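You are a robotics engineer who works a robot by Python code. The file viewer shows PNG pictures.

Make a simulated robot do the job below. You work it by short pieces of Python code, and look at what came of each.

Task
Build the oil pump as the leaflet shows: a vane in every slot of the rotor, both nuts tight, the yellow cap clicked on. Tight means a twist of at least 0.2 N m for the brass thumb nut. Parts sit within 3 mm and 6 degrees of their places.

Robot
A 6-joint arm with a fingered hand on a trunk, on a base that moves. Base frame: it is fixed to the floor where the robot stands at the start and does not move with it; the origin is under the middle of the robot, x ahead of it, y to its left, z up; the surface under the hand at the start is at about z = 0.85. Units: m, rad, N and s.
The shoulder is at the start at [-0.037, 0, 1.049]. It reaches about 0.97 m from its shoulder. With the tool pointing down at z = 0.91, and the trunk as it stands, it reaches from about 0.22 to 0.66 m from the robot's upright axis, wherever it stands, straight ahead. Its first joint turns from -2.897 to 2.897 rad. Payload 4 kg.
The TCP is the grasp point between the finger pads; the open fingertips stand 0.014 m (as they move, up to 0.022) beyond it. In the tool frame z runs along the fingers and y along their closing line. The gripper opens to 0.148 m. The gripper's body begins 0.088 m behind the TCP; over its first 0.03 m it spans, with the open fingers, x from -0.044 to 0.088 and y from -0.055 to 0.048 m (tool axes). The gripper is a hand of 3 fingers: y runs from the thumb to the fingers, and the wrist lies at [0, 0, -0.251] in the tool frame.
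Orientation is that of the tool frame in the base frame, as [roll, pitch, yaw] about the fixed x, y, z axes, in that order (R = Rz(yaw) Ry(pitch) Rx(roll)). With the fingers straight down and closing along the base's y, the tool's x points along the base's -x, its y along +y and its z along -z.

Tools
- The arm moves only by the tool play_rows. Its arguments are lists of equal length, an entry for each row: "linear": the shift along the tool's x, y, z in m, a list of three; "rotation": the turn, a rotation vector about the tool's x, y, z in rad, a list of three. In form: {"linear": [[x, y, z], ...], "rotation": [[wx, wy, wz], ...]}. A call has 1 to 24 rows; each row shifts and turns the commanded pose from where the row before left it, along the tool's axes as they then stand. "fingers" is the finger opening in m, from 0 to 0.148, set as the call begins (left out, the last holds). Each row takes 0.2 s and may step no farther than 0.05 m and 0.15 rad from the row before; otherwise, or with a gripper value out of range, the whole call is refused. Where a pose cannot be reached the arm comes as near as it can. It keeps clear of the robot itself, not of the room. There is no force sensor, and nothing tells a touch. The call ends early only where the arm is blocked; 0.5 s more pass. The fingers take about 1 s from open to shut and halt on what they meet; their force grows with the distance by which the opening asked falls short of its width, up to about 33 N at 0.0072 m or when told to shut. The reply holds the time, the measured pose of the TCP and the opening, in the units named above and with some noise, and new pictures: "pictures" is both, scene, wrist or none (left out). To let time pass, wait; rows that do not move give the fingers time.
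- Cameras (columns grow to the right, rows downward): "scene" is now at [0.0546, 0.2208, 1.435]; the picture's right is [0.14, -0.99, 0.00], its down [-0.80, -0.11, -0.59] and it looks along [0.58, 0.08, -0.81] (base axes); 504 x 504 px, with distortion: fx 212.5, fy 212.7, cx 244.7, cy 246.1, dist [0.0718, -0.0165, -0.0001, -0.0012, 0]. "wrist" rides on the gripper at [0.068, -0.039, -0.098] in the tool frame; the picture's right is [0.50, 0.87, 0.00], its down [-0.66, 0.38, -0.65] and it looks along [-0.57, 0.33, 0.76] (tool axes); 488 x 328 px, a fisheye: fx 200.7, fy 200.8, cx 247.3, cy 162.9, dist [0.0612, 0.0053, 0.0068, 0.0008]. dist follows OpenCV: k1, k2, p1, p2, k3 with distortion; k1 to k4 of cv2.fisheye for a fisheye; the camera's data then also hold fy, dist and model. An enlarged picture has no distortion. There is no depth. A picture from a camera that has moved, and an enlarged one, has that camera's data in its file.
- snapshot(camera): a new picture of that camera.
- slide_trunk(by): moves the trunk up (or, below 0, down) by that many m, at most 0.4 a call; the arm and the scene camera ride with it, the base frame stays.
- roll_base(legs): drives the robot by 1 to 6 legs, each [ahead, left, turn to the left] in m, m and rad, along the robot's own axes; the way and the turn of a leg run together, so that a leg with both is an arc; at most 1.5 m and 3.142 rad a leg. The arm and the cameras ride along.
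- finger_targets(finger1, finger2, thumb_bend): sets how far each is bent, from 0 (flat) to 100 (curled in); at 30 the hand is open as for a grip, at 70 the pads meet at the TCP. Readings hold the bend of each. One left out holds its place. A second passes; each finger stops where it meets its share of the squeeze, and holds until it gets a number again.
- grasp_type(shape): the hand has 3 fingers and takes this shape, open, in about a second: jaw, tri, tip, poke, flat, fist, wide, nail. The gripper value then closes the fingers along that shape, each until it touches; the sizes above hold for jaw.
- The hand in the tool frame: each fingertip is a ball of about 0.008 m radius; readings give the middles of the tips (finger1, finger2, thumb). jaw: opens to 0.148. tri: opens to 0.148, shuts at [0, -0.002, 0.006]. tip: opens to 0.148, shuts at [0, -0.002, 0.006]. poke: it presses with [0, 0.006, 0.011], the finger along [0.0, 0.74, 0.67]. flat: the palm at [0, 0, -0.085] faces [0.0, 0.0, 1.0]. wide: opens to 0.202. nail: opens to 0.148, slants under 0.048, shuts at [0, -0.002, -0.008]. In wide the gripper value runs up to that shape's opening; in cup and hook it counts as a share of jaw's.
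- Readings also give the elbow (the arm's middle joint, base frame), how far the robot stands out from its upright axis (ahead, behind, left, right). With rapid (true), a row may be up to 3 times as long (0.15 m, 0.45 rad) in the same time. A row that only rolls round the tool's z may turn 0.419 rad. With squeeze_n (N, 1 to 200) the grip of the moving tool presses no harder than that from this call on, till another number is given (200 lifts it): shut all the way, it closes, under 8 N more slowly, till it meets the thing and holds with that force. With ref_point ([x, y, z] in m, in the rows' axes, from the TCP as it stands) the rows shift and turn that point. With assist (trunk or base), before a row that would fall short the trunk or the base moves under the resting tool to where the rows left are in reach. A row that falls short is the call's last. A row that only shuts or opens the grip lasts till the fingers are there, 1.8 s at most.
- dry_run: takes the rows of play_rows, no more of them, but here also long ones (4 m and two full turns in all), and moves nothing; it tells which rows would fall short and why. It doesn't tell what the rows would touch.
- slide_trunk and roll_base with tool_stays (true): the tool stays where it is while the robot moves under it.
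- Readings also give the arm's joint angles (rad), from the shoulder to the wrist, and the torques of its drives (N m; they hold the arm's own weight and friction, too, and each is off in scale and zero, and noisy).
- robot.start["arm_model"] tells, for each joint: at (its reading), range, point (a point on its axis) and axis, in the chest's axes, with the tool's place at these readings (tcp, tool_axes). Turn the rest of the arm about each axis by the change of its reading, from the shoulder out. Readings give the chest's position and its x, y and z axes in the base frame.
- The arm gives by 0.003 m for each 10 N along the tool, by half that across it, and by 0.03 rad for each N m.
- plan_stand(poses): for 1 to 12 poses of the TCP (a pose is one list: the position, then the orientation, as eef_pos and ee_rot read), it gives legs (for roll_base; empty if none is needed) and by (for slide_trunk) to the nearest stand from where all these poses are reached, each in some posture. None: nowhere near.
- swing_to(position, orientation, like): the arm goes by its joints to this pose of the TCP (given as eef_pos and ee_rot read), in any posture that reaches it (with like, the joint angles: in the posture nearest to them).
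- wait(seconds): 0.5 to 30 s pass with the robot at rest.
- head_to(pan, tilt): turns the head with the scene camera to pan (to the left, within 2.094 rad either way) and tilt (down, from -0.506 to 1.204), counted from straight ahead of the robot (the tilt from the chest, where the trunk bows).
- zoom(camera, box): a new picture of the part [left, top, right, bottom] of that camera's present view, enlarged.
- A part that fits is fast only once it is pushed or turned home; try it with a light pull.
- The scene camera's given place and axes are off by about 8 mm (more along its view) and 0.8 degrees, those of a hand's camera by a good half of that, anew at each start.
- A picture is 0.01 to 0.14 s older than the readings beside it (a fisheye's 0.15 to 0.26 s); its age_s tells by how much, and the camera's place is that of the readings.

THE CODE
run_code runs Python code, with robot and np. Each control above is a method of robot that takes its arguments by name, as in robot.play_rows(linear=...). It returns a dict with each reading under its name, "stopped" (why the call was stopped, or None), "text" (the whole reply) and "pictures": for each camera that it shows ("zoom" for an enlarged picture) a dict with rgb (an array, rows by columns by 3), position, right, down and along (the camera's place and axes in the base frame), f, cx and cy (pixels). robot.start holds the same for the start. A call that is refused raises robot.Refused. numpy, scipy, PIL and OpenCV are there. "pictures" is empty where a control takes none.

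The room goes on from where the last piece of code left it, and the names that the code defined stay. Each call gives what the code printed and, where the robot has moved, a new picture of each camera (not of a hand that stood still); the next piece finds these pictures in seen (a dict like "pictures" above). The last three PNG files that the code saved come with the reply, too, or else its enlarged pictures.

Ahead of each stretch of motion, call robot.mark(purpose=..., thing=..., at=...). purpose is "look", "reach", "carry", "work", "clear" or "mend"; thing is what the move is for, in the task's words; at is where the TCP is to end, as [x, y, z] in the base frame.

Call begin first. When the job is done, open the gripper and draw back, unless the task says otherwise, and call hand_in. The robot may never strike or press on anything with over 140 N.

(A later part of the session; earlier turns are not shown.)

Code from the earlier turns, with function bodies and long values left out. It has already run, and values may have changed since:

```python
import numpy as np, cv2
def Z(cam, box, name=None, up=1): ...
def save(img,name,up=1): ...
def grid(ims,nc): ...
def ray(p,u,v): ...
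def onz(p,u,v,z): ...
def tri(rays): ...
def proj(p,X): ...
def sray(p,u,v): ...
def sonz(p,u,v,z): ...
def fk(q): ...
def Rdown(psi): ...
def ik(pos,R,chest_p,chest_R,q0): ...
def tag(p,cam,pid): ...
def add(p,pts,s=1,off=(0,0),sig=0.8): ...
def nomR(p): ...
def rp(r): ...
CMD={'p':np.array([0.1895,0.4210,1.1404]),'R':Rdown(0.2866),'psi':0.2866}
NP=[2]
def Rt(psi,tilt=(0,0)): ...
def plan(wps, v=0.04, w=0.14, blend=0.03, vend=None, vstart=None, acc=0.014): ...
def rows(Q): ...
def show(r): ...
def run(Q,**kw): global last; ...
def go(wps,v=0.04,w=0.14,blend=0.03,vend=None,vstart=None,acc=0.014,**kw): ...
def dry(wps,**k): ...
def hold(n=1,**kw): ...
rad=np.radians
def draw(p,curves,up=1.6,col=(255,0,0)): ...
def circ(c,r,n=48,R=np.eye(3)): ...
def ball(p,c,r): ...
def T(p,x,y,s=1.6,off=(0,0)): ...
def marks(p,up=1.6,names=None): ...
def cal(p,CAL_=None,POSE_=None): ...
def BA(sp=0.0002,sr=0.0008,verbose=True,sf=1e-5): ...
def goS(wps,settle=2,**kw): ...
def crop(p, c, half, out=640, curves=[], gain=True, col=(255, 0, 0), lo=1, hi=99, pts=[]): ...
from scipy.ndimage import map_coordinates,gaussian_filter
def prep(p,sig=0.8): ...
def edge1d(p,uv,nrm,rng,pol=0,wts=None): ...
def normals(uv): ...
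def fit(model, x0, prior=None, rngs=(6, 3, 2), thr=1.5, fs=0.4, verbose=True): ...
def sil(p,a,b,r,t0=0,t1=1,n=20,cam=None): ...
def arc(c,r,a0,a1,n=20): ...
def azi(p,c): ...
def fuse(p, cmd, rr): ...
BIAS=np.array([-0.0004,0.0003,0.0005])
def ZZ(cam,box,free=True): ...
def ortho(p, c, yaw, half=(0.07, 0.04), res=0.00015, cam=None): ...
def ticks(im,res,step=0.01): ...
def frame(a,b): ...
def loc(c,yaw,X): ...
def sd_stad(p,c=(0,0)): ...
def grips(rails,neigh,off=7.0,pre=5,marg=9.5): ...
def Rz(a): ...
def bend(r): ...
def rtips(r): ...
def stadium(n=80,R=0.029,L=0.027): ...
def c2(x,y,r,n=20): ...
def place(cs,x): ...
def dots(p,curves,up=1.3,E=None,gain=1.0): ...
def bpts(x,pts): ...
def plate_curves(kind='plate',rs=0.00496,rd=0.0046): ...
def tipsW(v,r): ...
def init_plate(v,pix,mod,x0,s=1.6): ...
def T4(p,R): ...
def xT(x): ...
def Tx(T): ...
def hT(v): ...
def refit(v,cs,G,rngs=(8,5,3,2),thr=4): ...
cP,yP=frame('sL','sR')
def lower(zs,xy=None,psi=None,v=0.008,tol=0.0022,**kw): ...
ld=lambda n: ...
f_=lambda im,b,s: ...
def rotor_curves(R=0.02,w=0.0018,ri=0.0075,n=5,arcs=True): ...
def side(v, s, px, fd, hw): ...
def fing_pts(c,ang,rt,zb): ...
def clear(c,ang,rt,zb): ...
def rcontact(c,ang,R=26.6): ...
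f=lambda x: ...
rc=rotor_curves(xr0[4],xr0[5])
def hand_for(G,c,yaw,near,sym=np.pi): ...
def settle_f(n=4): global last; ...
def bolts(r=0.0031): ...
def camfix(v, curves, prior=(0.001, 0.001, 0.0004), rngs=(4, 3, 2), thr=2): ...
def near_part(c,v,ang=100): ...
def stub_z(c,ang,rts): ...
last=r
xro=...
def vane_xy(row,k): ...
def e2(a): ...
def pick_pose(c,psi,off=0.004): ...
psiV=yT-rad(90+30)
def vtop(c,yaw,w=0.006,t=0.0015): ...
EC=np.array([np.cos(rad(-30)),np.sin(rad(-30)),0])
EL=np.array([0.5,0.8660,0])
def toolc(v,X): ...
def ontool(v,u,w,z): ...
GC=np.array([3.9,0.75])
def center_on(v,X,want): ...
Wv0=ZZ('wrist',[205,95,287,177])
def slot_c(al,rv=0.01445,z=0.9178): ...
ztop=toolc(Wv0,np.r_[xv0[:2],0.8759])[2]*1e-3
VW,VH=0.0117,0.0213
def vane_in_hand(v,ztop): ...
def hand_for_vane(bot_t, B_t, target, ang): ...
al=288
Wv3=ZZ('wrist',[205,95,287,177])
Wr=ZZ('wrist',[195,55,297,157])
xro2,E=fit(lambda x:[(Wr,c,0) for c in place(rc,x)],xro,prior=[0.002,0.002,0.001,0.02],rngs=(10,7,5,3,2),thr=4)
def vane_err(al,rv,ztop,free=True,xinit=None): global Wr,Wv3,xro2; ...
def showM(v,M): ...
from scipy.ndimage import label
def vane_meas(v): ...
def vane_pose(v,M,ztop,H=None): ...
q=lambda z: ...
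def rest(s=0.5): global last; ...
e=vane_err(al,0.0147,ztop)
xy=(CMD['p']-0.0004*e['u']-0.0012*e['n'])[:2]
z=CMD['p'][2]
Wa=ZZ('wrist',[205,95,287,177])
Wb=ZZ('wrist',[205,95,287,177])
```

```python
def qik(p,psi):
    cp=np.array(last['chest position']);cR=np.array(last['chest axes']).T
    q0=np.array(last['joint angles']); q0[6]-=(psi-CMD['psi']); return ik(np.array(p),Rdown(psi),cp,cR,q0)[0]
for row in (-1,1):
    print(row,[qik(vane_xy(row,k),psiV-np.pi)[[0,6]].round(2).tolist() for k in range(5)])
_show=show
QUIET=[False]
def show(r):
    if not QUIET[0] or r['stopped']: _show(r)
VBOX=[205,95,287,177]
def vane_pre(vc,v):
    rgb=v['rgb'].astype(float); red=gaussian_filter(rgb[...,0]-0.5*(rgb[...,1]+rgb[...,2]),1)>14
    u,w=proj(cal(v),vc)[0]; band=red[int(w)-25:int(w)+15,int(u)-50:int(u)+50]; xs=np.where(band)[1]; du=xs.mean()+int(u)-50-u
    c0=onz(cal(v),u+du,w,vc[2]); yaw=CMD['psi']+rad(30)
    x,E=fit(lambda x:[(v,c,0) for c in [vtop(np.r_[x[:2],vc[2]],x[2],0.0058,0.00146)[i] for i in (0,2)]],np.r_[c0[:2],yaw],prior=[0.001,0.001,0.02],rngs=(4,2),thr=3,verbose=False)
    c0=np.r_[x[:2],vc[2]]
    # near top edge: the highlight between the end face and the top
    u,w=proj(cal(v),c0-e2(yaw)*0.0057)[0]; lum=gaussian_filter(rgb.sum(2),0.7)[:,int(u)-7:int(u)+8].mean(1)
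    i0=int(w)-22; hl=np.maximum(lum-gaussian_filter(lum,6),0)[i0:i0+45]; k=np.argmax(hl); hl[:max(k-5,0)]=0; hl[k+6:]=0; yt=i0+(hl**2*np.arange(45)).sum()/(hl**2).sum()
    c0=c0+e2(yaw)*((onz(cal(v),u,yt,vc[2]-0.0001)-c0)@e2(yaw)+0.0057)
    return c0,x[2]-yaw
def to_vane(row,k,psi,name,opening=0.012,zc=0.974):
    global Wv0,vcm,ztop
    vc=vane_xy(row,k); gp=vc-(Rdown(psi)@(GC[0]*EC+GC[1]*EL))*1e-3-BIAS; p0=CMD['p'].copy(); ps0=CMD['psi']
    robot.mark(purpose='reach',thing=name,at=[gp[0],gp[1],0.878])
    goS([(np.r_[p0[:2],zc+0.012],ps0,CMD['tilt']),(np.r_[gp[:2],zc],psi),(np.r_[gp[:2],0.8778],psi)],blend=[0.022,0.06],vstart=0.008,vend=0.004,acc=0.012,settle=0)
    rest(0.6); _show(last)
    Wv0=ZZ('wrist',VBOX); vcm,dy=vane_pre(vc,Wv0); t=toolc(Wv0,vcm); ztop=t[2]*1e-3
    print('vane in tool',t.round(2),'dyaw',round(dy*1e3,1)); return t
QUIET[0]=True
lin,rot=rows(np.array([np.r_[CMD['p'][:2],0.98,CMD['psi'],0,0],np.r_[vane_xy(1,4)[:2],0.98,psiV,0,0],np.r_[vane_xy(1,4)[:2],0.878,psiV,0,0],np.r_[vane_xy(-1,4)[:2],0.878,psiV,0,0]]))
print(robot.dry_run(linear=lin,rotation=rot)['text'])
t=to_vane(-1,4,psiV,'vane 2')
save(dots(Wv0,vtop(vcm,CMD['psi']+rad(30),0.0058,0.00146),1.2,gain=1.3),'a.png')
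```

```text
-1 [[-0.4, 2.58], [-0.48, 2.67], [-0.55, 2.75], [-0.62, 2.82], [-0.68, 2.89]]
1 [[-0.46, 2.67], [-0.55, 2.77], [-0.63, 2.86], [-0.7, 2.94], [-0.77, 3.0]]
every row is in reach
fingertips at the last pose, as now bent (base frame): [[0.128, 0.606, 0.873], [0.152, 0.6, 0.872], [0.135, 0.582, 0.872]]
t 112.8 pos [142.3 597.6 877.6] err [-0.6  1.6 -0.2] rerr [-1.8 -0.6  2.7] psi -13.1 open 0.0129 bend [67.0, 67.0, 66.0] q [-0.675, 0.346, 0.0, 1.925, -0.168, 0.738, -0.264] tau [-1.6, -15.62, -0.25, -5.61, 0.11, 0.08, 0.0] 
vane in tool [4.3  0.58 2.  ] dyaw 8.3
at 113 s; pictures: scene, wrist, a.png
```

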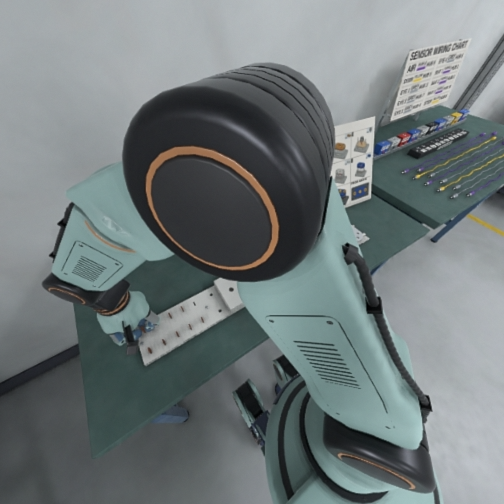

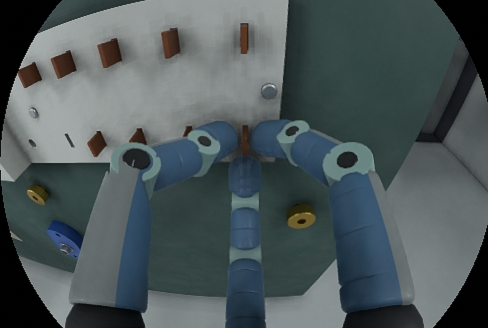

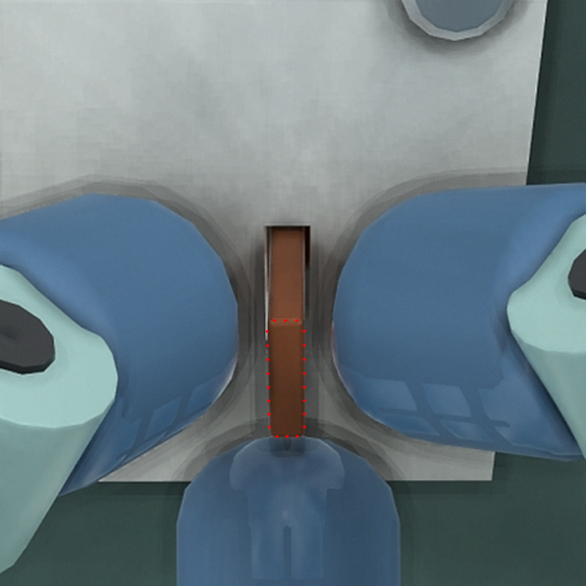

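```python
GC=np.array([4.5,0.7])
def rv_of(al):
    a=xro[3]-yP+rad(al); rb=1/np.sqrt((np.cos(a)/0.02375)**2+(np.sin(a)/0.021)**2)-0.00015
    return min((0.00835+rb)/2,0.00835+0.00585+0.001)
def carry_vane(al,name,psi_near,t,h=0.0038,close=None):
    global e
    if abs(t[1]-GC[1])>0.45 or abs(t[0]-GC[0])>0.7:
        goS([(np.r_[center_on(Wv0,vcm,GC),CMD['p'][2]],CMD['psi'])],v=0.003,settle=0); t=np.r_[GC,t[2]]
    if close is None: hold(1,fingers=0.0,squeeze_n=8)
    else: close()
    bt=(t[0]*EC+GC[1]*EL)*1e-3+[0,0,ztop+VH]
    ang=xro[3]+rad(al); psi=ang-rad(30); psi+=2*np.pi*np.round((psi_near-psi)/(2*np.pi))
    tp_=slot_c(al,rv_of(al),0.9180+h)-Rdown(psi)@bt-BIAS; p0=CMD['p'].copy(); ps0=CMD['psi']
    robot.mark(purpose='carry',thing=name,at=(tp_-[0,0,h+0.008]).tolist())
    goS([(p0+[0,0,0.016],ps0),(np.r_[p0[:2],0.988],ps0),(np.r_[tp_[:2],0.988],psi),(tp_,psi)],blend=[0.001,0.06,0.025],vstart=0.003,vend=0.004,acc=0.012,settle=0)
    rest(0.6); _show(last)
    e=vane_err(al,rv_of(al),ztop); return e
al=252
e=carry_vane(al,'vane 2',rad(-30),t)
save(grid([dots(Wv3,[],1.2,gain=1.4),dots(Wr,place(rc,xro2),1.2,gain=1.4)],2),'a.png')
```

```text
t 118.1 pos [264.7 178.6 944.9] err [-0.2  0.9  0.3] rerr [-2.2  3.5  0.3] psi -29.3 open 0.0034 bend [70.0, 71.0, 69.0] q [0.424, 0.07, 0.0, 2.087, 0.096, 0.826, -1.257] tau [0.96, -11.79, -0.35, -6.18, 0.08, 0.07, 0.0] 
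n 128 inl 0.9 med 0.15 x [ 245.48  178.87  918.13 1871.2 ] sd [0.03 0.01 0.07 0.48]
Traceback (most recent call last):
  File "code78", line 18, in carry_vane
    e=vane_err(al,rv_of(al),ztop); return e
  File "code70", line 8, in vane_err
    x,bt,Bt=vane_in_hand(Wv3,ztop); bot=Wv3['tp']+Wv3['tR']@bt; B=Wv3['tR']@Bt
            ~~~~~~~~~~~~^^^^^^^^^^
  File "code69", line 4, in vane_in_hand
    M=vane_meas(v); x,o,B,res=vane_pose(v,M,ztop)
  File "code72", line 15, in vane_meas
    m2=m.copy(); m2[:yw+55]=False; m2[yw+110:]=False; y1=np.where(m2.sum(1)>8)[0].max(); lf=lr(y1-4,y1-2,m2)
                                                         ~~~~~~~~~~~~~~~~~~~~~~~~~~~~^^
ValueError: zero-size array to reduction operation maximum which has no identity
at 118 s; pictures: scene, wrist, 308_zoom.png, 309_zoom.png
```

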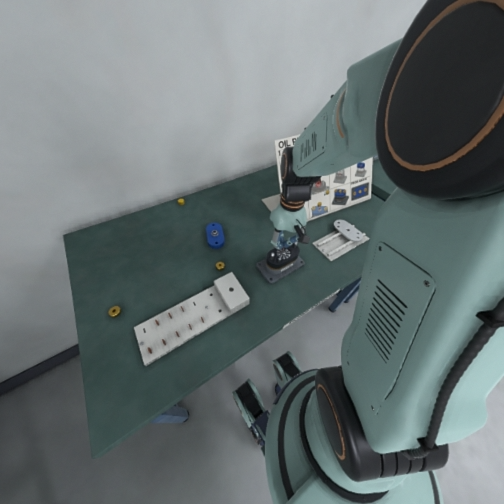

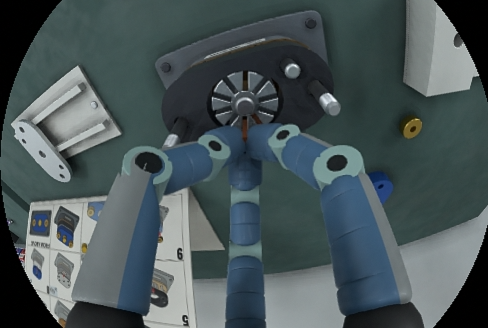

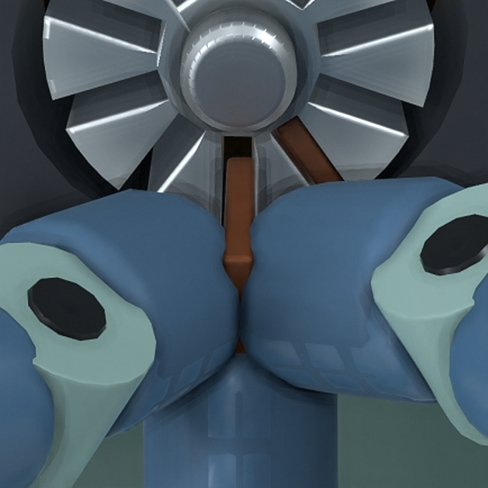

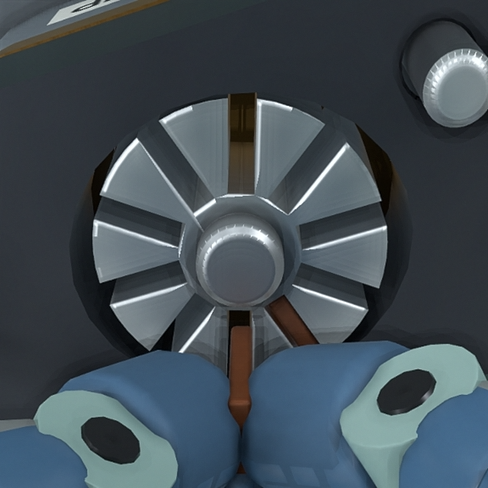

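```python
def vane_meas(v):
    rgb=v['rgb'].astype(float); red=gaussian_filter(rgb[...,0]-0.5*(rgb[...,1]+rgb[...,2]),0.7); lum=gaussian_filter(rgb.sum(2),0.7)
    m=red>14; m[:,:205]=False; m[:,275:]=False; lab,n=label(m); ids=lab[200:260,220:265]; ids=ids[ids>0]; m1=lab==np.bincount(ids).argmax()
    y0=np.where(m1.sum(1)>14)[0].min()
    def cross(p,i0,i1,sgn):
        d=sgn*np.gradient(p); i=i0+np.argmax(d[i0:i1]); a,b,c=d[i-1:i+2]; return i+np.clip(0.5*(a-c)/min(a-2*b+c,-1e-6),-1,1)
    def lr(ya,yb,mm):
        xs=np.where(mm[(ya+yb)//2])[0]; p=red[ya:yb+1].mean(0); return cross(p,xs.min()-4,xs.min()+5,1),cross(p,xs.max()-4,xs.max()+5,-1)
    lb=lr(y0+7,y0+17,m1); xb_=np.mean(lb)
    yb=cross(red[:,int(xb_)-6:int(xb_)+8].mean(1),y0-4,y0+6,1)
    a,b=y0+85,y0+125; xs=np.where(m1[a:b])[1]; xt=xs.mean()
    col=lum[:,int(xt)-5:int(xt)+7].mean(1); hl=np.maximum(col-gaussian_filter(col,6),0)*(m1[:,int(xt)-5:int(xt)+7].mean(1)>0.9); yw=a+np.argmax(hl[a:b])
    h2=hl[yw-5:yw+6]**2; yt=yw-5+(h2*np.arange(11)).sum()/h2.sum(); lt=lr(yw-1,yw+1,m1); xt=np.mean(lt)
    m2=m.copy(); m2[:yw+75]=False; m2[yw+110:]=False; ys=np.where(m2.sum(1)>18)[0]
    if len(ys)>4: y1=ys.max(); lf=lr(y1-4,y1-2,m2)
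    else: y1=yw+95; lf=(xt,xt)
    return dict(b=(xb_,y0+12.),bw=lb[1]-lb[0],yb=yb,t=(xt,float(yt)),yw=yw,tw=lt[1]-lt[0],f=(np.mean(lf),y1-3.),fw=lf[1]-lf[0],yf=float(y1))
xro[3]=1.8712
e=vane_err(al,rv_of(al),ztop); M=vane_meas(Wv3)
save(np.clip(showM(Wv3,M)*1.4,0,255).astype(np.uint8)[::1,150:600],'a.png')
```

```text
n 128 inl 0.91 med 0.15 x [ 245.48  178.87  918.14 1871.23] sd [0.03 0.01 0.07 0.47]
in hand [  5.01   0.6    2.     0.26 -10.13 -43.93] res [-0.   0.   0.  -0.   0.1  0.   0.  -0.4] w 27.8 0.0
{'rad': 0.45, 'lat': 0.56, 'h': 3.42, 'yaw': 25.23, 'roll': 9.53, 'pitch': 41.17}
at 118 s; pictures: a.png
```

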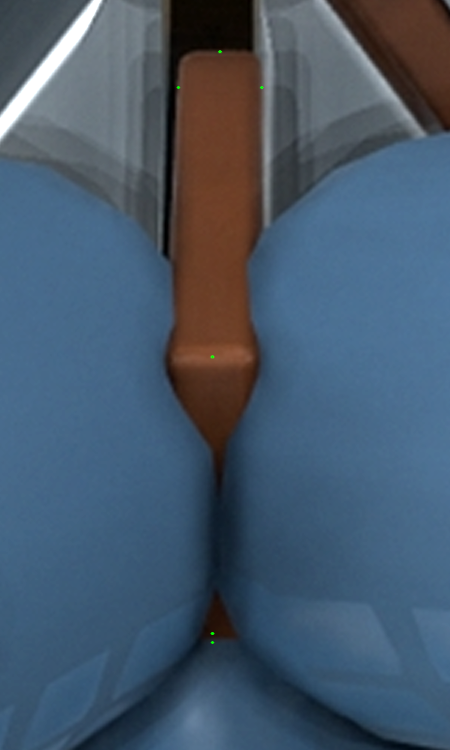

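```python
def fix_vane(e,h=0.0022):
    d=-(e['rad']-0.0001)*e['u']-e['lat']*e['n']-[0,0,max(e['h']-h,0)]
    ps=CMD['psi']-e['yaw']; piv=(GC[0]*EC+GC[1]*EL)*1e-3
    return CMD['p']+d+(Rt(CMD['psi'],CMD['tilt'])-Rt(ps,CMD['tilt']))@piv,ps
def insert_vane(e,name,release=None):
    global Wa,Wb,xro
    p,ps=fix_vane(e); h=min(e['h'],0.0022)
    zf=p[2]-h-(ztop+VH-0.0138-0.0007)     # fingertips stop 0.7 mm over the rotor
    n=int(np.ceil((p[2]-zf)/0.0025)); Q=[np.r_[p,ps,CMD['tilt']]]+[np.r_[p[:2],z,ps,CMD['tilt']] for z in np.linspace(p[2],zf,n+1)[1:]]
    r=run(np.array(Q)); rest(); _show(last)
    Wa=ZZ('wrist',VBOX); M=vane_meas(Wa); print('top row',round(M['t'][1],1),'was',round(vane_meas(Wv3)['t'][1],1))
    if abs(M['t'][1]-vane_meas(Wv3)['t'][1])>12: print('SLIP'); Wb=Wa; return False
    robot.mark(purpose='clear',thing=name,at=(CMD['p']+[0,0,0.04]).tolist())
    if release is None: hold(1,fingers=0.012)
    else: release()
    rest(); Wb=ZZ('wrist',VBOX); w=ZZ('wrist',[195,65,297,167])
    x,E=fit(lambda x:[(w,c,0) for c in place(rc,x)],xro2,prior=[0.002,0.002,0.001,0.03],rngs=(8,5,3,2),thr=4,verbose=False); xro[3]=x[3]; print('rotor yaw',np.degrees(x[3]-yP).round(2))
    return True
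p,ps=fix_vane(e); run(np.array([np.r_[p,ps,CMD['tilt']]])); rest(0.6)
e=vane_err(al,rv_of(al),ztop)
if abs(e['lat'])<0.0005 and abs(e['rad'])<0.0006:
    insert_vane(e,'vane 2')
    save(grid([dots(Wa,[],1.0,gain=1.4),dots(Wb,[],1.0,gain=1.4)],2),'a.png')
```

```text
n 125 inl 0.97 med 0.13 x [ 245.23  178.3   918.16 1871.15] sd [0.03 0.01 0.06 0.48]
in hand [  5.13   0.78   2.     0.24 -10.23 -42.26] res [-0.   0.   0.  -0.   0.1  0.   0.  -0.4] w 27.2 0.0
{'rad': 0.1, 'lat': -0.05, 'h': 2.48, 'yaw': -0.44, 'roll': 9.33, 'pitch': 39.8}
t 121.5 pos [264.6 177.2 932.3] err [0.  0.1 0.2] rerr [-1.2  3.  -0.9] psi -30.8 open 0.0028 bend [70.0, 71.0, 69.0] q [0.424, 0.091, 0.0, 2.101, 0.101, 0.791, -1.234] tau [0.99, -11.62, -0.25, -5.6, 0.04, 0.08, 0.01] 
code79:12: RuntimeWarning: Mean of empty slice.
  a,b=y0+85,y0+125; xs=np.where(m1[a:b])[1]; xt=xs.mean()
Traceback (most recent call last):
  File "code80", line 23, in <module>
    insert_vane(e,'vane 2')
    ~~~~~~~~~~~^^^^^^^^^^^^
  File "code80", line 12, in insert_vane
    Wa=ZZ('wrist',VBOX); M=vane_meas(Wa); print('top row',round(M['t'][1],1),'was',round(vane_meas(Wv3)['t'][1],1))
                           ~~~~~~~~~^^^^
  File "code79", line 13, in vane_meas
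    col=lum[:,int(xt)-5:int(xt)+7].mean(1); hl=np.maximum(col-gaussian_filter(col,6),0)*(m1[:,int(xt)-5:int(xt)+7].mean(1)>0.9); yw=a+np.argmax(hl[a:b])
              ~~~^^^^
ValueError: cannot convert float NaN to integer
at 122 s; pictures: scene, wrist, 315_zoom.png, 316_zoom.png, 319_zoom.png
```

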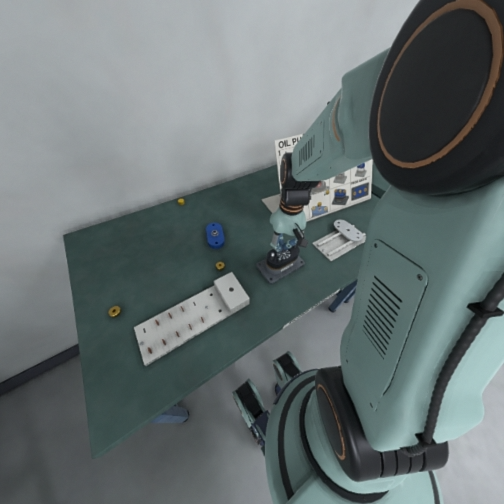

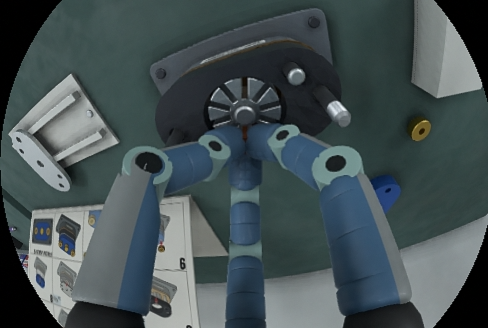

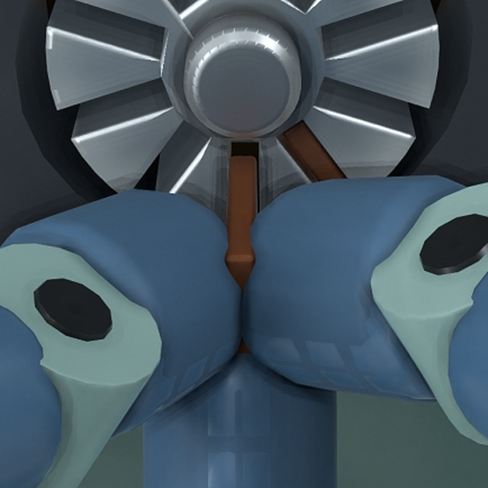

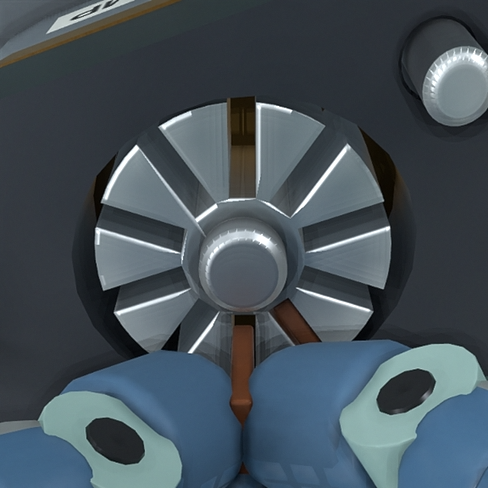

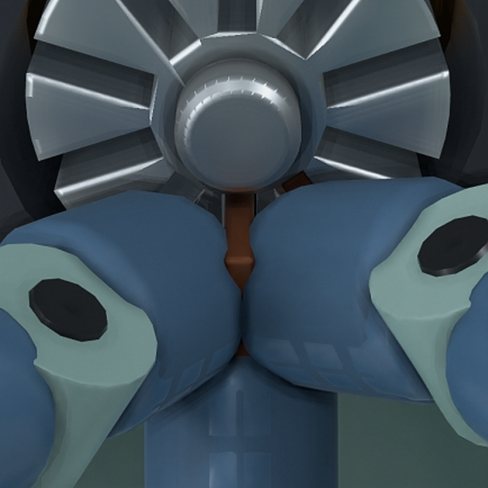

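```python
def top_row(v,u,w):
    rgb=v['rgb'].astype(float); red=gaussian_filter(rgb[...,0]-0.5*(rgb[...,1]+rgb[...,2]),0.7)[:,int(u)-4:int(u)+5].mean(1); col=gaussian_filter(rgb.sum(2),0.7)[:,int(u)-4:int(u)+5].mean(1)
    hl=np.maximum(col-gaussian_filter(col,6),0)*(red>14); a=int(w)-25; return a+np.argmax(hl[a:a+75])
def let_go(name,release=None):
    global Wb
    robot.mark(purpose='clear',thing=name,at=(CMD['p']+[0,0,0.04]).tolist())
    if release is None: hold(1,fingers=0.012)
    else: release()
    Wb=ZZ('wrist',VBOX); w=ZZ('wrist',[195,65,297,167])
    x,E=fit(lambda x:[(w,c,0) for c in place(rc,x)],xro2,prior=[0.002,0.002,0.001,0.03],rngs=(8,5,3,2),thr=4,verbose=False); xro[3]=x[3]; print('rotor yaw',np.degrees(x[3]-yP).round(2))
    # dropped: no vane left at the fingertips' height
    rgb=Wb['rgb'].astype(float); red=(rgb[...,0]-0.5*(rgb[...,1]+rgb[...,2]))>14; ys=np.where(red[:,215:270].sum(1)>12)[0]; print('vane rows',ys.min() if len(ys) else None,ys.max() if len(ys) else None)
    return len(ys)>0 and ys.max()<305
def insert_vane(e,name,release=None):
    global Wa,Wb
    M0=vane_meas(Wv3); p,ps=fix_vane(e); h=min(e['h'],0.0022)
    zf=p[2]-h-(ztop+VH-0.0138-0.0007)
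    n=int(np.ceil((p[2]-zf)/0.0025)); Q=[np.r_[p,ps,CMD['tilt']]]+[np.r_[p[:2],z,ps,CMD['tilt']] for z in np.linspace(p[2],zf,n+1)[1:]]
    Q.insert(1,np.r_[p[:2],p[2]-0.0008,ps,CMD['tilt']])
    r=run(np.array(Q)); rest(); _show(last)
    Wa=ZZ('wrist',VBOX); w=top_row(Wa,*M0['t']); print('top row',w,'was',round(M0['t'][1],1))
    if abs(w-M0['t'][1])>12: print('SLIP'); Wb=Wa; return False
    return let_go(name,release)
ok=let_go('vane 2'); Wb2=Wb
if ok:
    t=to_vane(1,4,psiV,'vane 3'); al=324
    e=carry_vane(al,'vane 3',rad(41),t)
    save(grid([dots(Wb2,[],1.0,gain=1.4),dots(Wv0,[],1.0),dots(Wv3,[],1.0,gain=1.4)],3),'a.png')
```

```text
rotor yaw 0.35
vane rows 212 294
t 126.9 pos [ 90.  580.8 876.5] err [ 0.1  0.8 -1.3] rerr [1.3 2.8 0.7] psi -13.1 open 0.0112 bend [67.0, 67.0, 67.0] q [-0.756, 0.272, 0.0, 2.077, -0.192, 0.67, -0.159] tau [-1.38, -13.75, -0.31, -5.14, 0.14, 0.09, 0.0] 
vane in tool [4.74 0.64 1.89] dyaw -9.9
t 131.9 pos [252.6 197.  945.9] err [-0.4  0.2  1.4] rerr [-2.  -3.1  1.4] psi 41.2 open 0.0012 bend [71.0, 71.0, 69.0] q [0.379, 0.035, 0.0, 2.135, 0.091, 0.803, -2.442] tau [0.73, -11.18, -0.13, -6.13, 0.09, 0.03, 0.03] 
n 124 inl 0.98 med 0.13 x [ 244.52  178.93  918.55 1869.77] sd [0.01 0.02 0.06 0.46]
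in hand [ 4.07  0.32  1.89  0.32  4.76 -3.83] res [-0.   0.   0.  -0.   0.1  0.   0.  -0. ] w 27.8 0.0
{'rad': 0.94, 'lat': -2.31, 'h': 3.25, 'yaw': 2.21, 'roll': -7.04, 'pitch': 3.83}
at 132 s; pictures: scene, wrist, a.png
```

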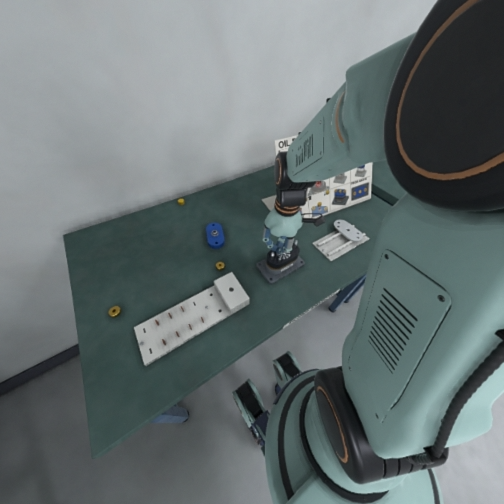

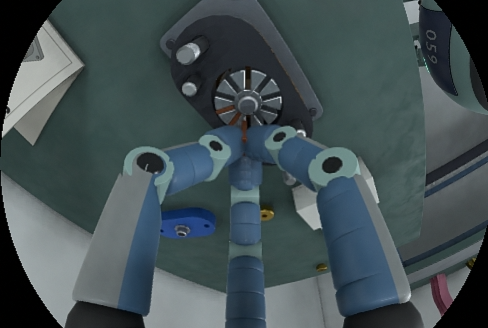

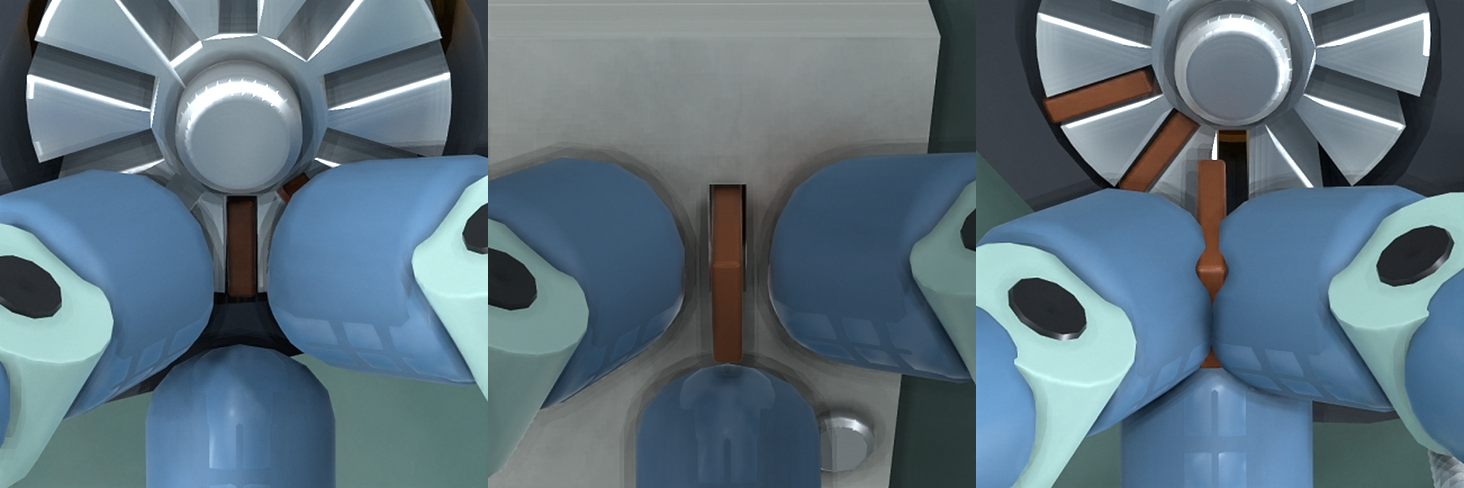

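```python
def align_insert(al,name,release=None):
    global e
    for i in range(3):
        if abs(e['lat'])<0.0009 and abs(e['rad'])<0.0009 and abs(e['yaw'])<0.04: return insert_vane(e,name,release)
        if abs(e['lat'])>0.004 or abs(e['rad'])>0.004 or abs(e['yaw'])>0.1: print('large error'); return False
        p,ps=fix_vane(e,0.003); run(np.array([np.r_[p,ps,CMD['tilt']]])); rest(0.6)
        e=vane_err(al,rv_of(al),ztop)
    return False
ok=align_insert(al,'vane 3'); print(ok)
save(grid([dots(v,[],1.0,gain=1.4) for v in (Wv3,Wa,Wb)],3),'a.png')
```

```text
n 130 inl 0.97 med 0.14 x [ 244.56  178.33  918.78 1869.38] sd [0.01 0.03 0.06 0.45]
in hand [ 4.08  0.32  1.89  0.32  4.85 -2.81] res [-0.   0.   0.  -0.   0.1  0.   0.  -0. ] w 28.0 0.0
{'rad': 0.72, 'lat': 0.43, 'h': 2.57, 'yaw': 1.71, 'roll': -7.41, 'pitch': 2.52}
t 135.5 pos [250.8 196.4 932.9] err [ 0.   0.4 -0.1] rerr [-0.6 -1.8 -4.7] psi 41.0 open 0.0018 bend [71.0, 71.0, 69.0] q [0.379, 0.052, 0.0, 2.154, 0.094, 0.768, -2.436] tau [1.03, -11.25, -0.25, -6.43, -0.02, -0.26, 0.01] 
top row 267 was 269.1
rotor yaw -0.07
vane rows 210 298
True
at 137 s; pictures: scene, wrist, a.png
```

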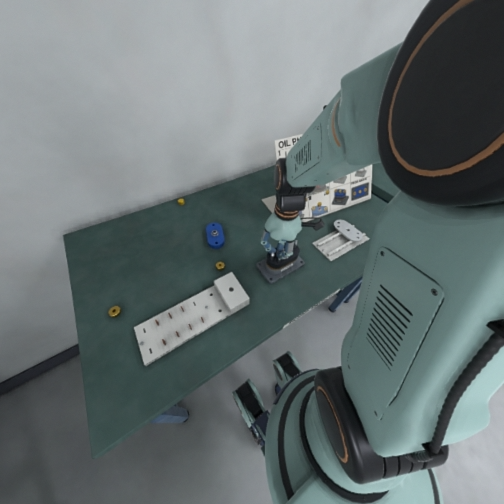

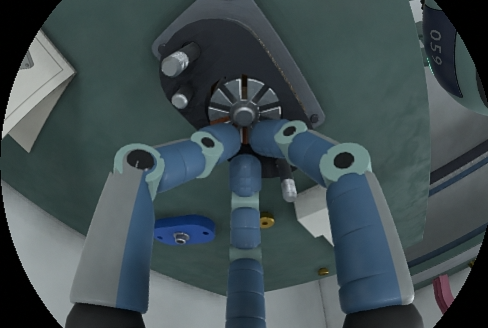

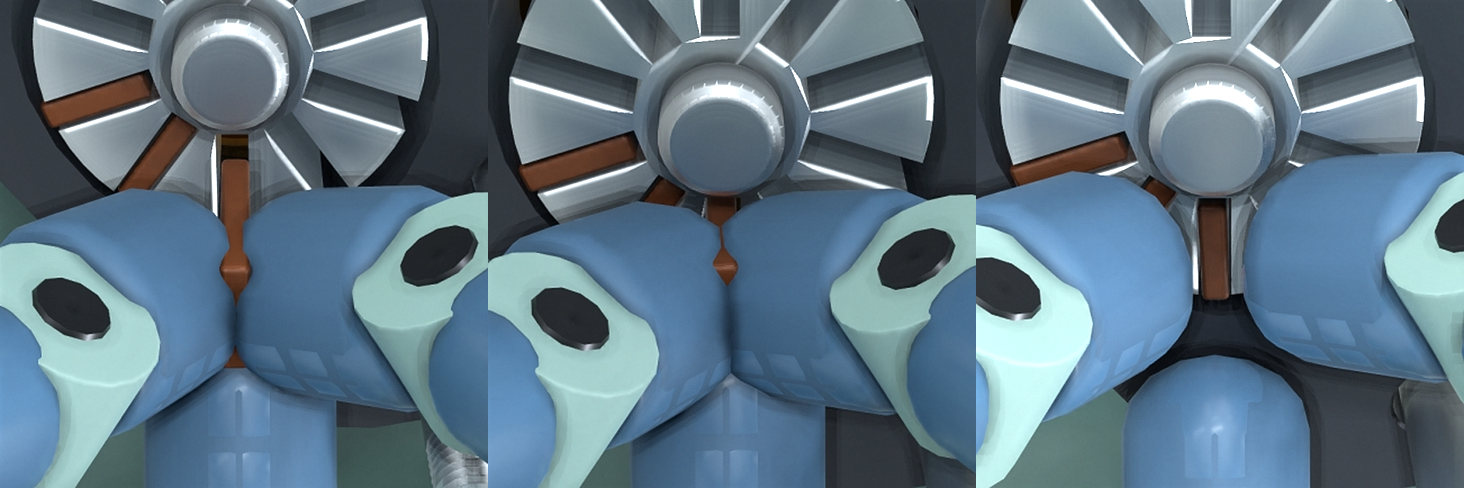

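```python
def ft(**k):
    global last
    last=robot.finger_targets(**k); NP[0]+=1; print('ft',rtips(last)); return last
def close2():
    ft(finger1=70.5,thumb_bend=70.5); rest(); print(rtips(last))
def open2():
    ft(finger1=bend(13.5),thumb_bend=bend(13.5))
robot.mark(purpose='clear',thing='vane 3',at=(CMD['p']+[0,0,0.04]).tolist())
ft(finger1=bend(13.5),finger2=bend(56),thumb_bend=bend(13.5))
t=to_vane(-1,3,psiV,'vane 4'); print(rtips(last))
if abs(t[1]-GC[1])>0.45 or abs(t[0]-GC[0])>0.7:
    goS([(np.r_[center_on(Wv0,vcm,GC),CMD['p'][2]],CMD['psi'])],v=0.003,settle=0); t=np.r_[GC,t[2]]
close2()
Wv1=ZZ('wrist',VBOX)
save(grid([dots(v,[],1.2,gain=1.3) for v in (Wv0,Wv1)],2),'a.png')
```

```text
ft ([13.1, 22.4, 12.6], [0.006, 0.0054, 0.0057])
t 142.2 pos [152.6 563.2 875.6] err [-0.7 -0.5 -2.2] rerr [ 1.3 -1.3 -1.3] psi -13.1 open 0.0077 bend [67.0, 44.0, 66.0] q [-0.611, 0.302, 0.0, 1.997, -0.159, 0.7, -0.328] tau [-1.11, -14.41, -0.12, -5.33, 0.13, -0.02, -0.01] 
vane in tool [5.   0.9  1.04] dyaw 4.6
([12.9, 56.6, 13.3], [0.0054, 0.0058, 0.0045])
ft ([9.8, 56.6, 8.1], [0.007, 0.0058, 0.0065])
([9.0, 56.6, 11.5], [0.0054, 0.0058, 0.006])
at 144 s; pictures: scene, wrist, a.png
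```

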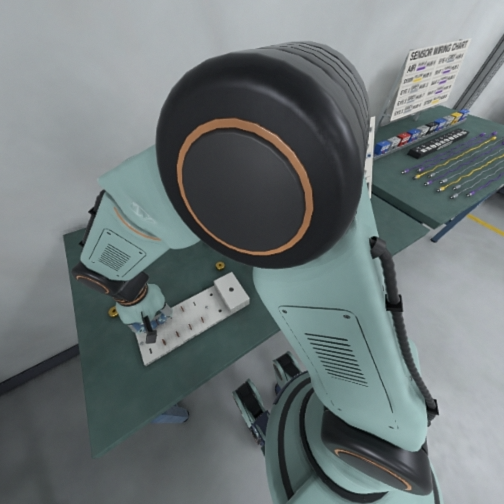

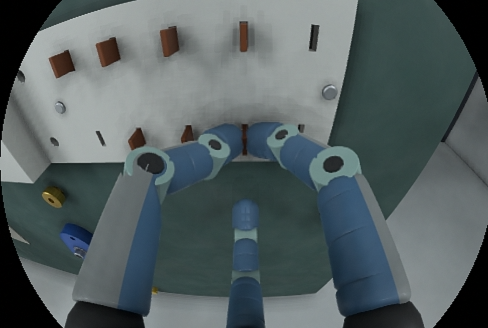

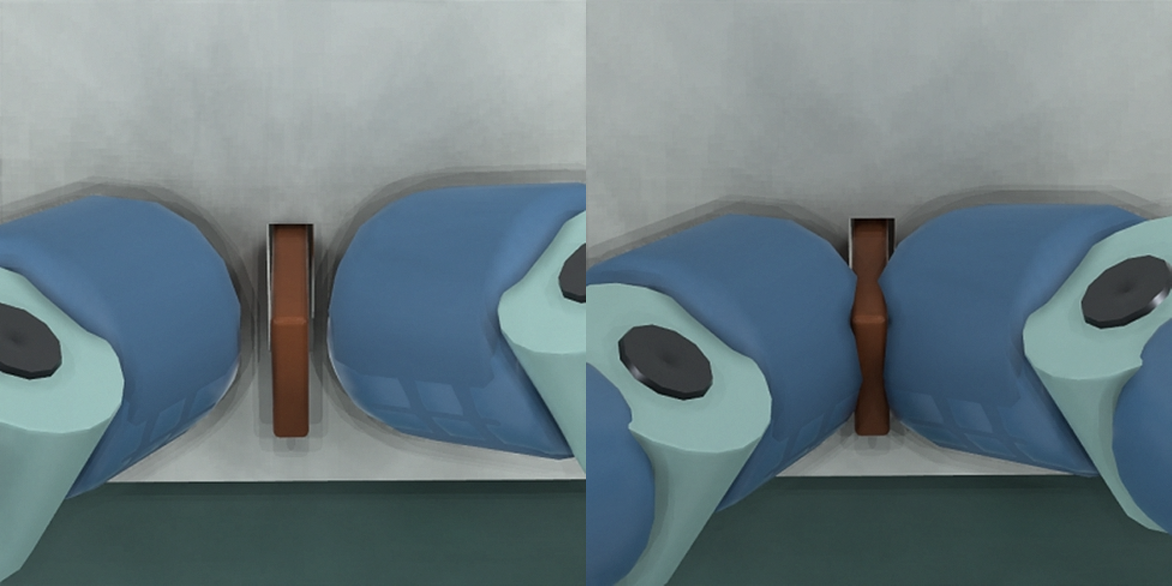

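```python
for i in range(3): rest(); print(rtips(last),last['bend'],last['opening'])
Wv1=ZZ('wrist',VBOX)
save(dots(Wv1,[],1.2,gain=1.3),'a.png')
```

```text
([9.2, 56.6, 8.4], [0.0061, 0.0058, 0.0062]) [69.0, 44.0, 70.0] 0.001
([9.0, 56.6, 7.9], [0.0069, 0.0058, 0.0072]) [69.0, 44.0, 70.0] 0.0004
([7.3, 56.6, 11.0], [0.0058, 0.0058, 0.0061]) [70.0, 44.0, 68.0] 0.0004
at 145 s; pictures: scene, wrist, a.png
```

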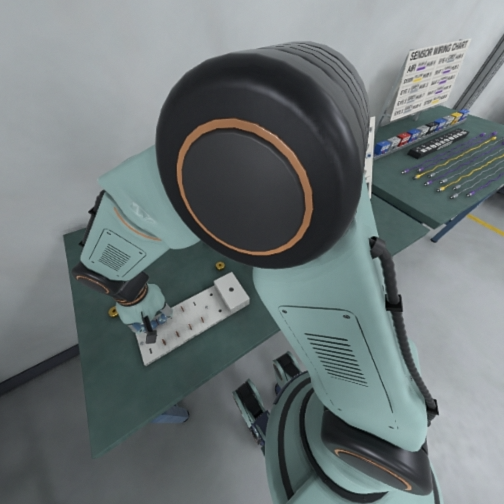

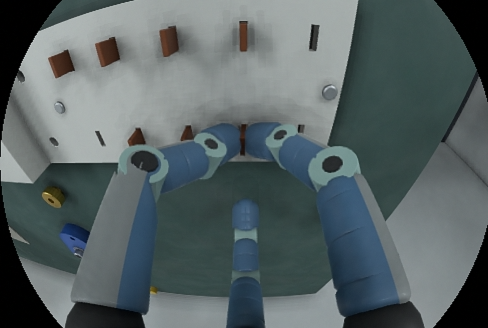

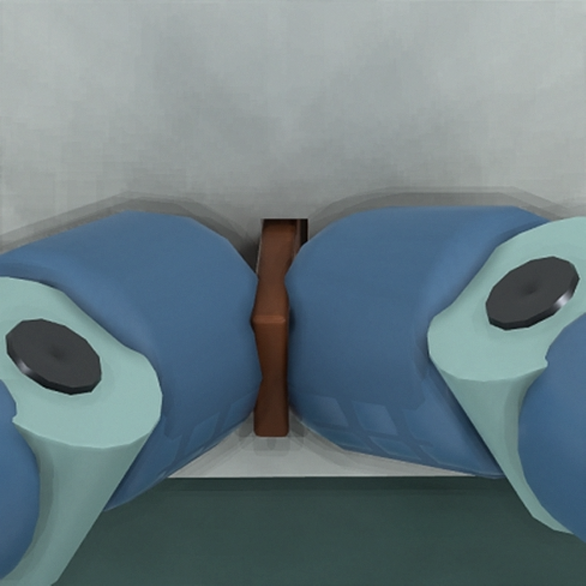

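```python
hold(1,squeeze_n=200)
ft(finger1=70,thumb_bend=70)
for i in range(4): rest(); print(rtips(last),last['bend'],last['opening'])
Wv1=ZZ('wrist',VBOX)
save(dots(Wv1,[],1.2,gain=1.3),'a.png')
```

```text
ft ([10.0, 56.6, 5.5], [0.0049, 0.0058, 0.003])
([10.0, 56.6, 5.5], [0.0049, 0.0058, 0.003]) [70.0, 44.0, 70.0] 0.0001
([10.0, 56.6, 5.5], [0.0049, 0.0058, 0.003]) [70.0, 44.0, 70.0] 0.0001
([10.0, 56.6, 5.5], [0.0049, 0.0058, 0.003]) [70.0, 44.0, 70.0] 0.0001
([10.0, 56.6, 5.5], [0.0049, 0.0058, 0.003]) [70.0, 44.0, 70.0] 0.0001
at 149 s; pictures: scene, wrist, a.png
```

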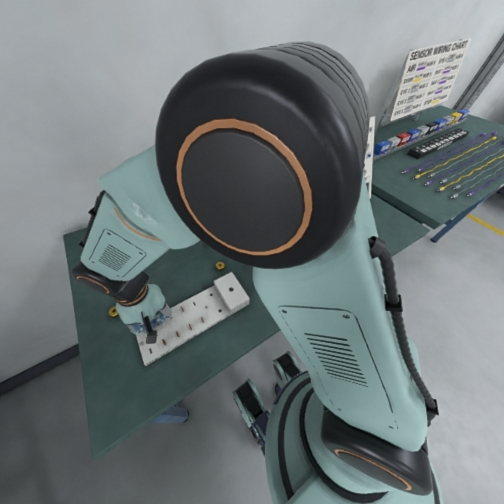

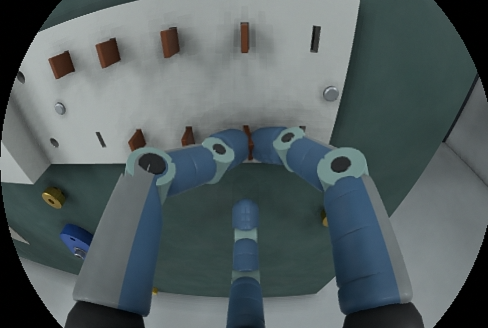

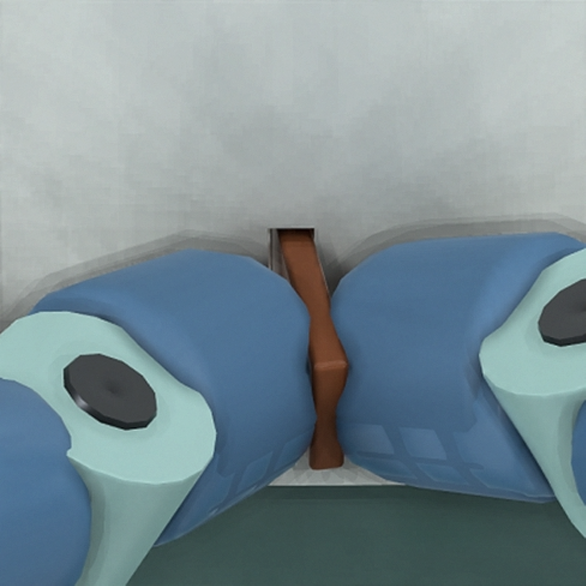

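```python
robot.mark(purpose='mend',thing='vane 4',at=CMD['p'].tolist())
open2(); rest()
Wv0=ZZ('wrist',VBOX); vcm,dy=vane_pre(vane_xy(-1,3),Wv0); t=toolc(Wv0,vcm); ztop=t[2]*1e-3; print(t,dy)
ft(finger1=69.2,thumb_bend=69.0)
for i in range(3): rest(); print(rtips(last),last['bend'],last['opening'])
Wv1=ZZ('wrist',VBOX)
save(grid([dots(v,[],1.2,gain=1.3) for v in (Wv0,Wv1)],2),'a.png')
```

```text
ft ([12.1, 56.6, 13.6], [0.0057, 0.0058, 0.0042])
[4.3823 0.4511 1.3015] 0.004857442996896499
ft ([14.8, 56.6, 5.6], [0.005, 0.0058, 0.0037])
([11.3, 56.6, 12.6], [0.007, 0.0058, 0.0067]) [68.0, 44.0, 69.0] 0.0053
([10.2, 56.6, 8.3], [0.0062, 0.0058, 0.0058]) [69.0, 44.0, 70.0] 0.0022
([12.0, 56.6, 5.9], [0.0051, 0.0058, 0.0063]) [68.0, 44.0, 70.0] 0.0022
at 155 s; pictures: scene, wrist, a.png
```

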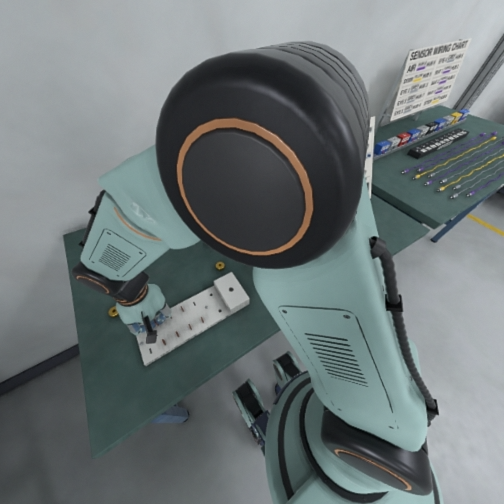

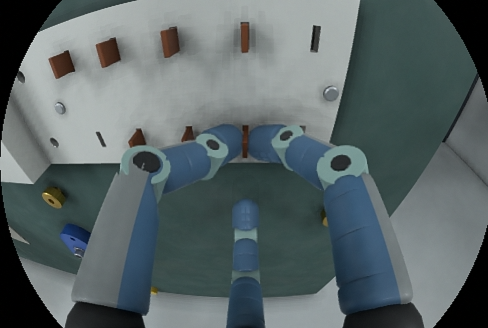

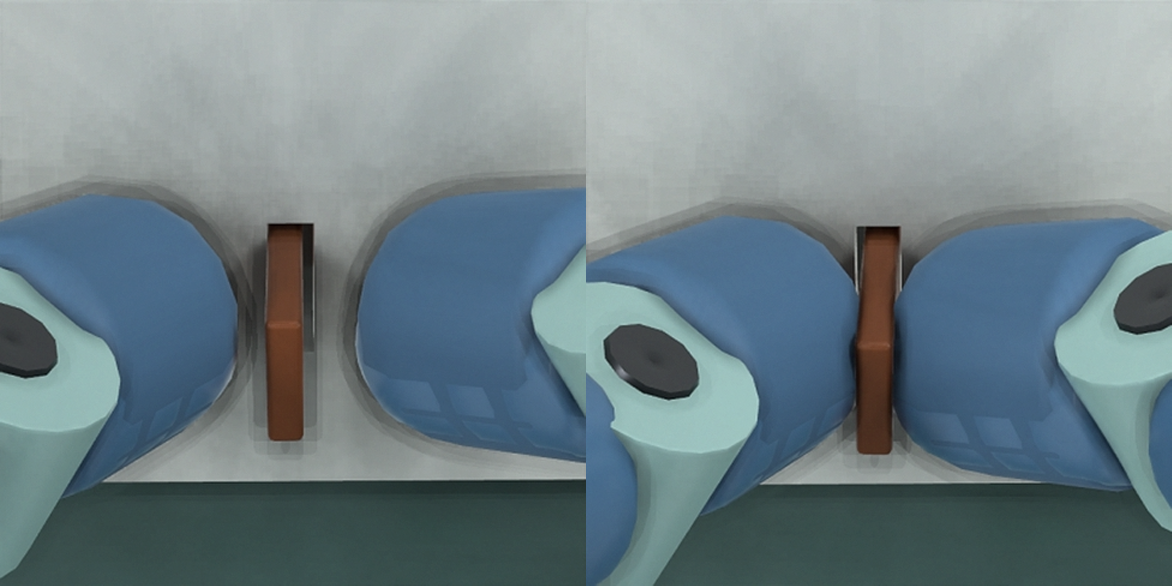

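```python
ft(finger1=bend(14),finger2=bend(14.5),thumb_bend=bend(14))
r=settle_f(6)
Wv0=ZZ('wrist',VBOX); vcm,dy=vane_pre(vane_xy(-1,3),Wv0); t=toolc(Wv0,vcm); ztop=t[2]*1e-3; print(t,dy)
save(dots(Wv0,vtop(vcm,CMD['psi']+rad(30),0.0058,0.00146),1.2,gain=1.3),'a.png')
```

```text
ft ([16.5, 17.5, 11.7], [0.0046, 0.0081, 0.0058])
([16.5, 8.3, 16.2], [0.0059, 0.0023, 0.0053])
([16.5, 15.3, 9.4], [0.0059, 0.0065, 0.007])
([16.5, 14.5, 17.5], [0.0059, 0.0056, 0.0053])
([16.5, 15.9, 11.3], [0.0059, 0.0059, 0.006])
([15.4, 15.1, 17.3], [0.0063, 0.0061, 0.0051])
([15.4, 15.0, 13.1], [0.0063, 0.0059, 0.0063])
[5.213  3.6177 1.3743] -0.0023602597317238794
at 160 s; pictures: scene, wrist, a.png
```

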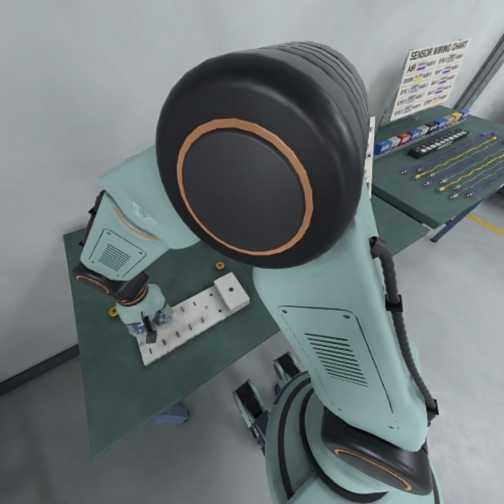

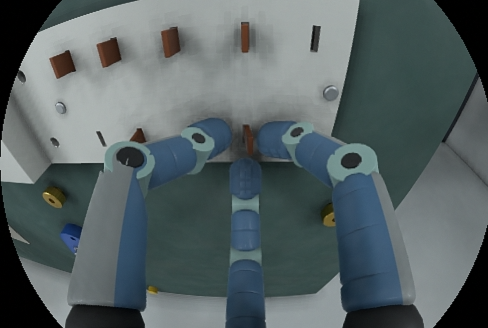

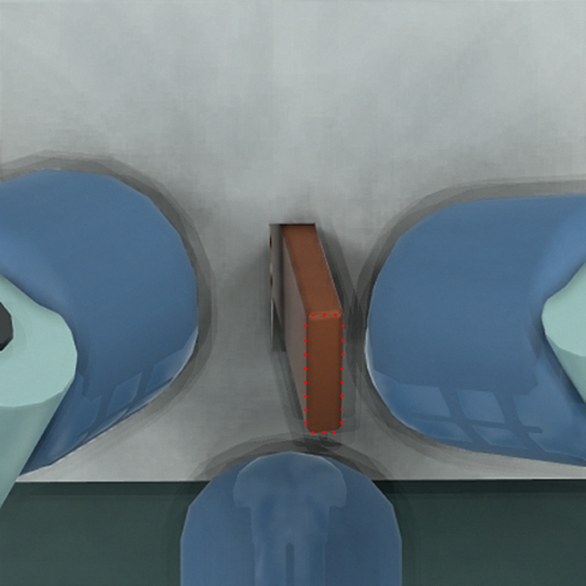

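```python
hold(1,fingers=0.016,squeeze_n=8); print(rtips(last))
r=settle_f(6)
Wv0=ZZ('wrist',VBOX); vcm,dy=vane_pre(vane_xy(-1,3),Wv0); t=toolc(Wv0,vcm); ztop=t[2]*1e-3; print(t,dy)
save(dots(Wv0,vtop(vcm,CMD['psi']+rad(30),0.0058,0.00146),1.2,gain=1.3),'a.png')
```

```text
([16.2, 15.0, 16.9], [0.0056, 0.0059, 0.0062])
([16.2, 15.0, 15.7], [0.0056, 0.0059, 0.0057])
([16.2, 15.0, 15.0], [0.0056, 0.0059, 0.0065])
([16.2, 15.0, 16.1], [0.0056, 0.0059, 0.0062])
([16.2, 15.0, 16.1], [0.0056, 0.0059, 0.0062])
[5.3366 3.3285 1.115 ] 0.011810010110443747
at 163 s; pictures: scene, wrist, a.png
```

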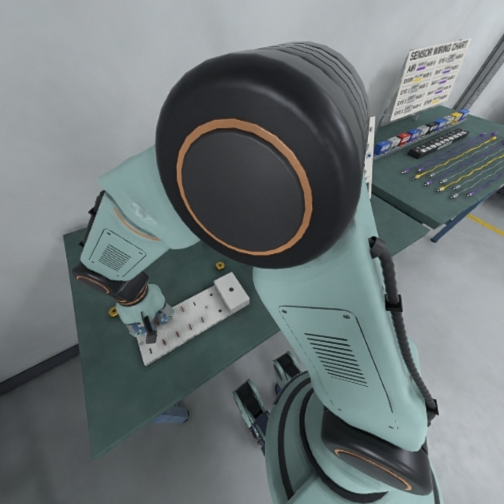

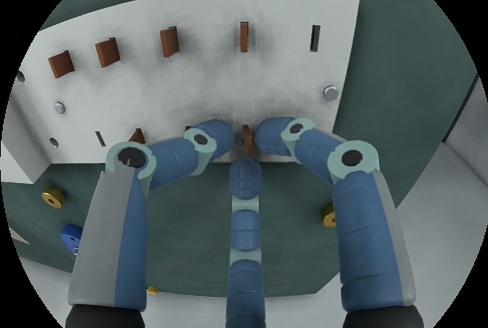

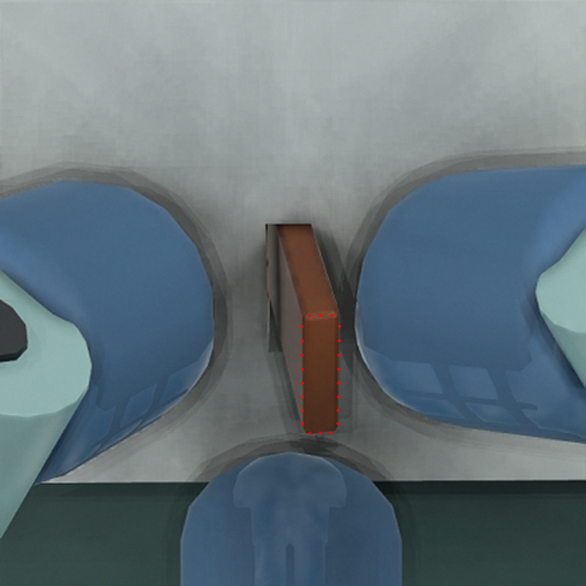

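```python
hold(1,fingers=0.0,squeeze_n=8); rest(); print(rtips(last))
Wv1=ZZ('wrist',VBOX)
save(dots(Wv1,[],1.2,gain=1.3),'a.png')
```

```text
([8.5, 7.6, 6.8], [0.0061, 0.0042, 0.0068])
at 165 s; pictures: scene, wrist, a.png
```

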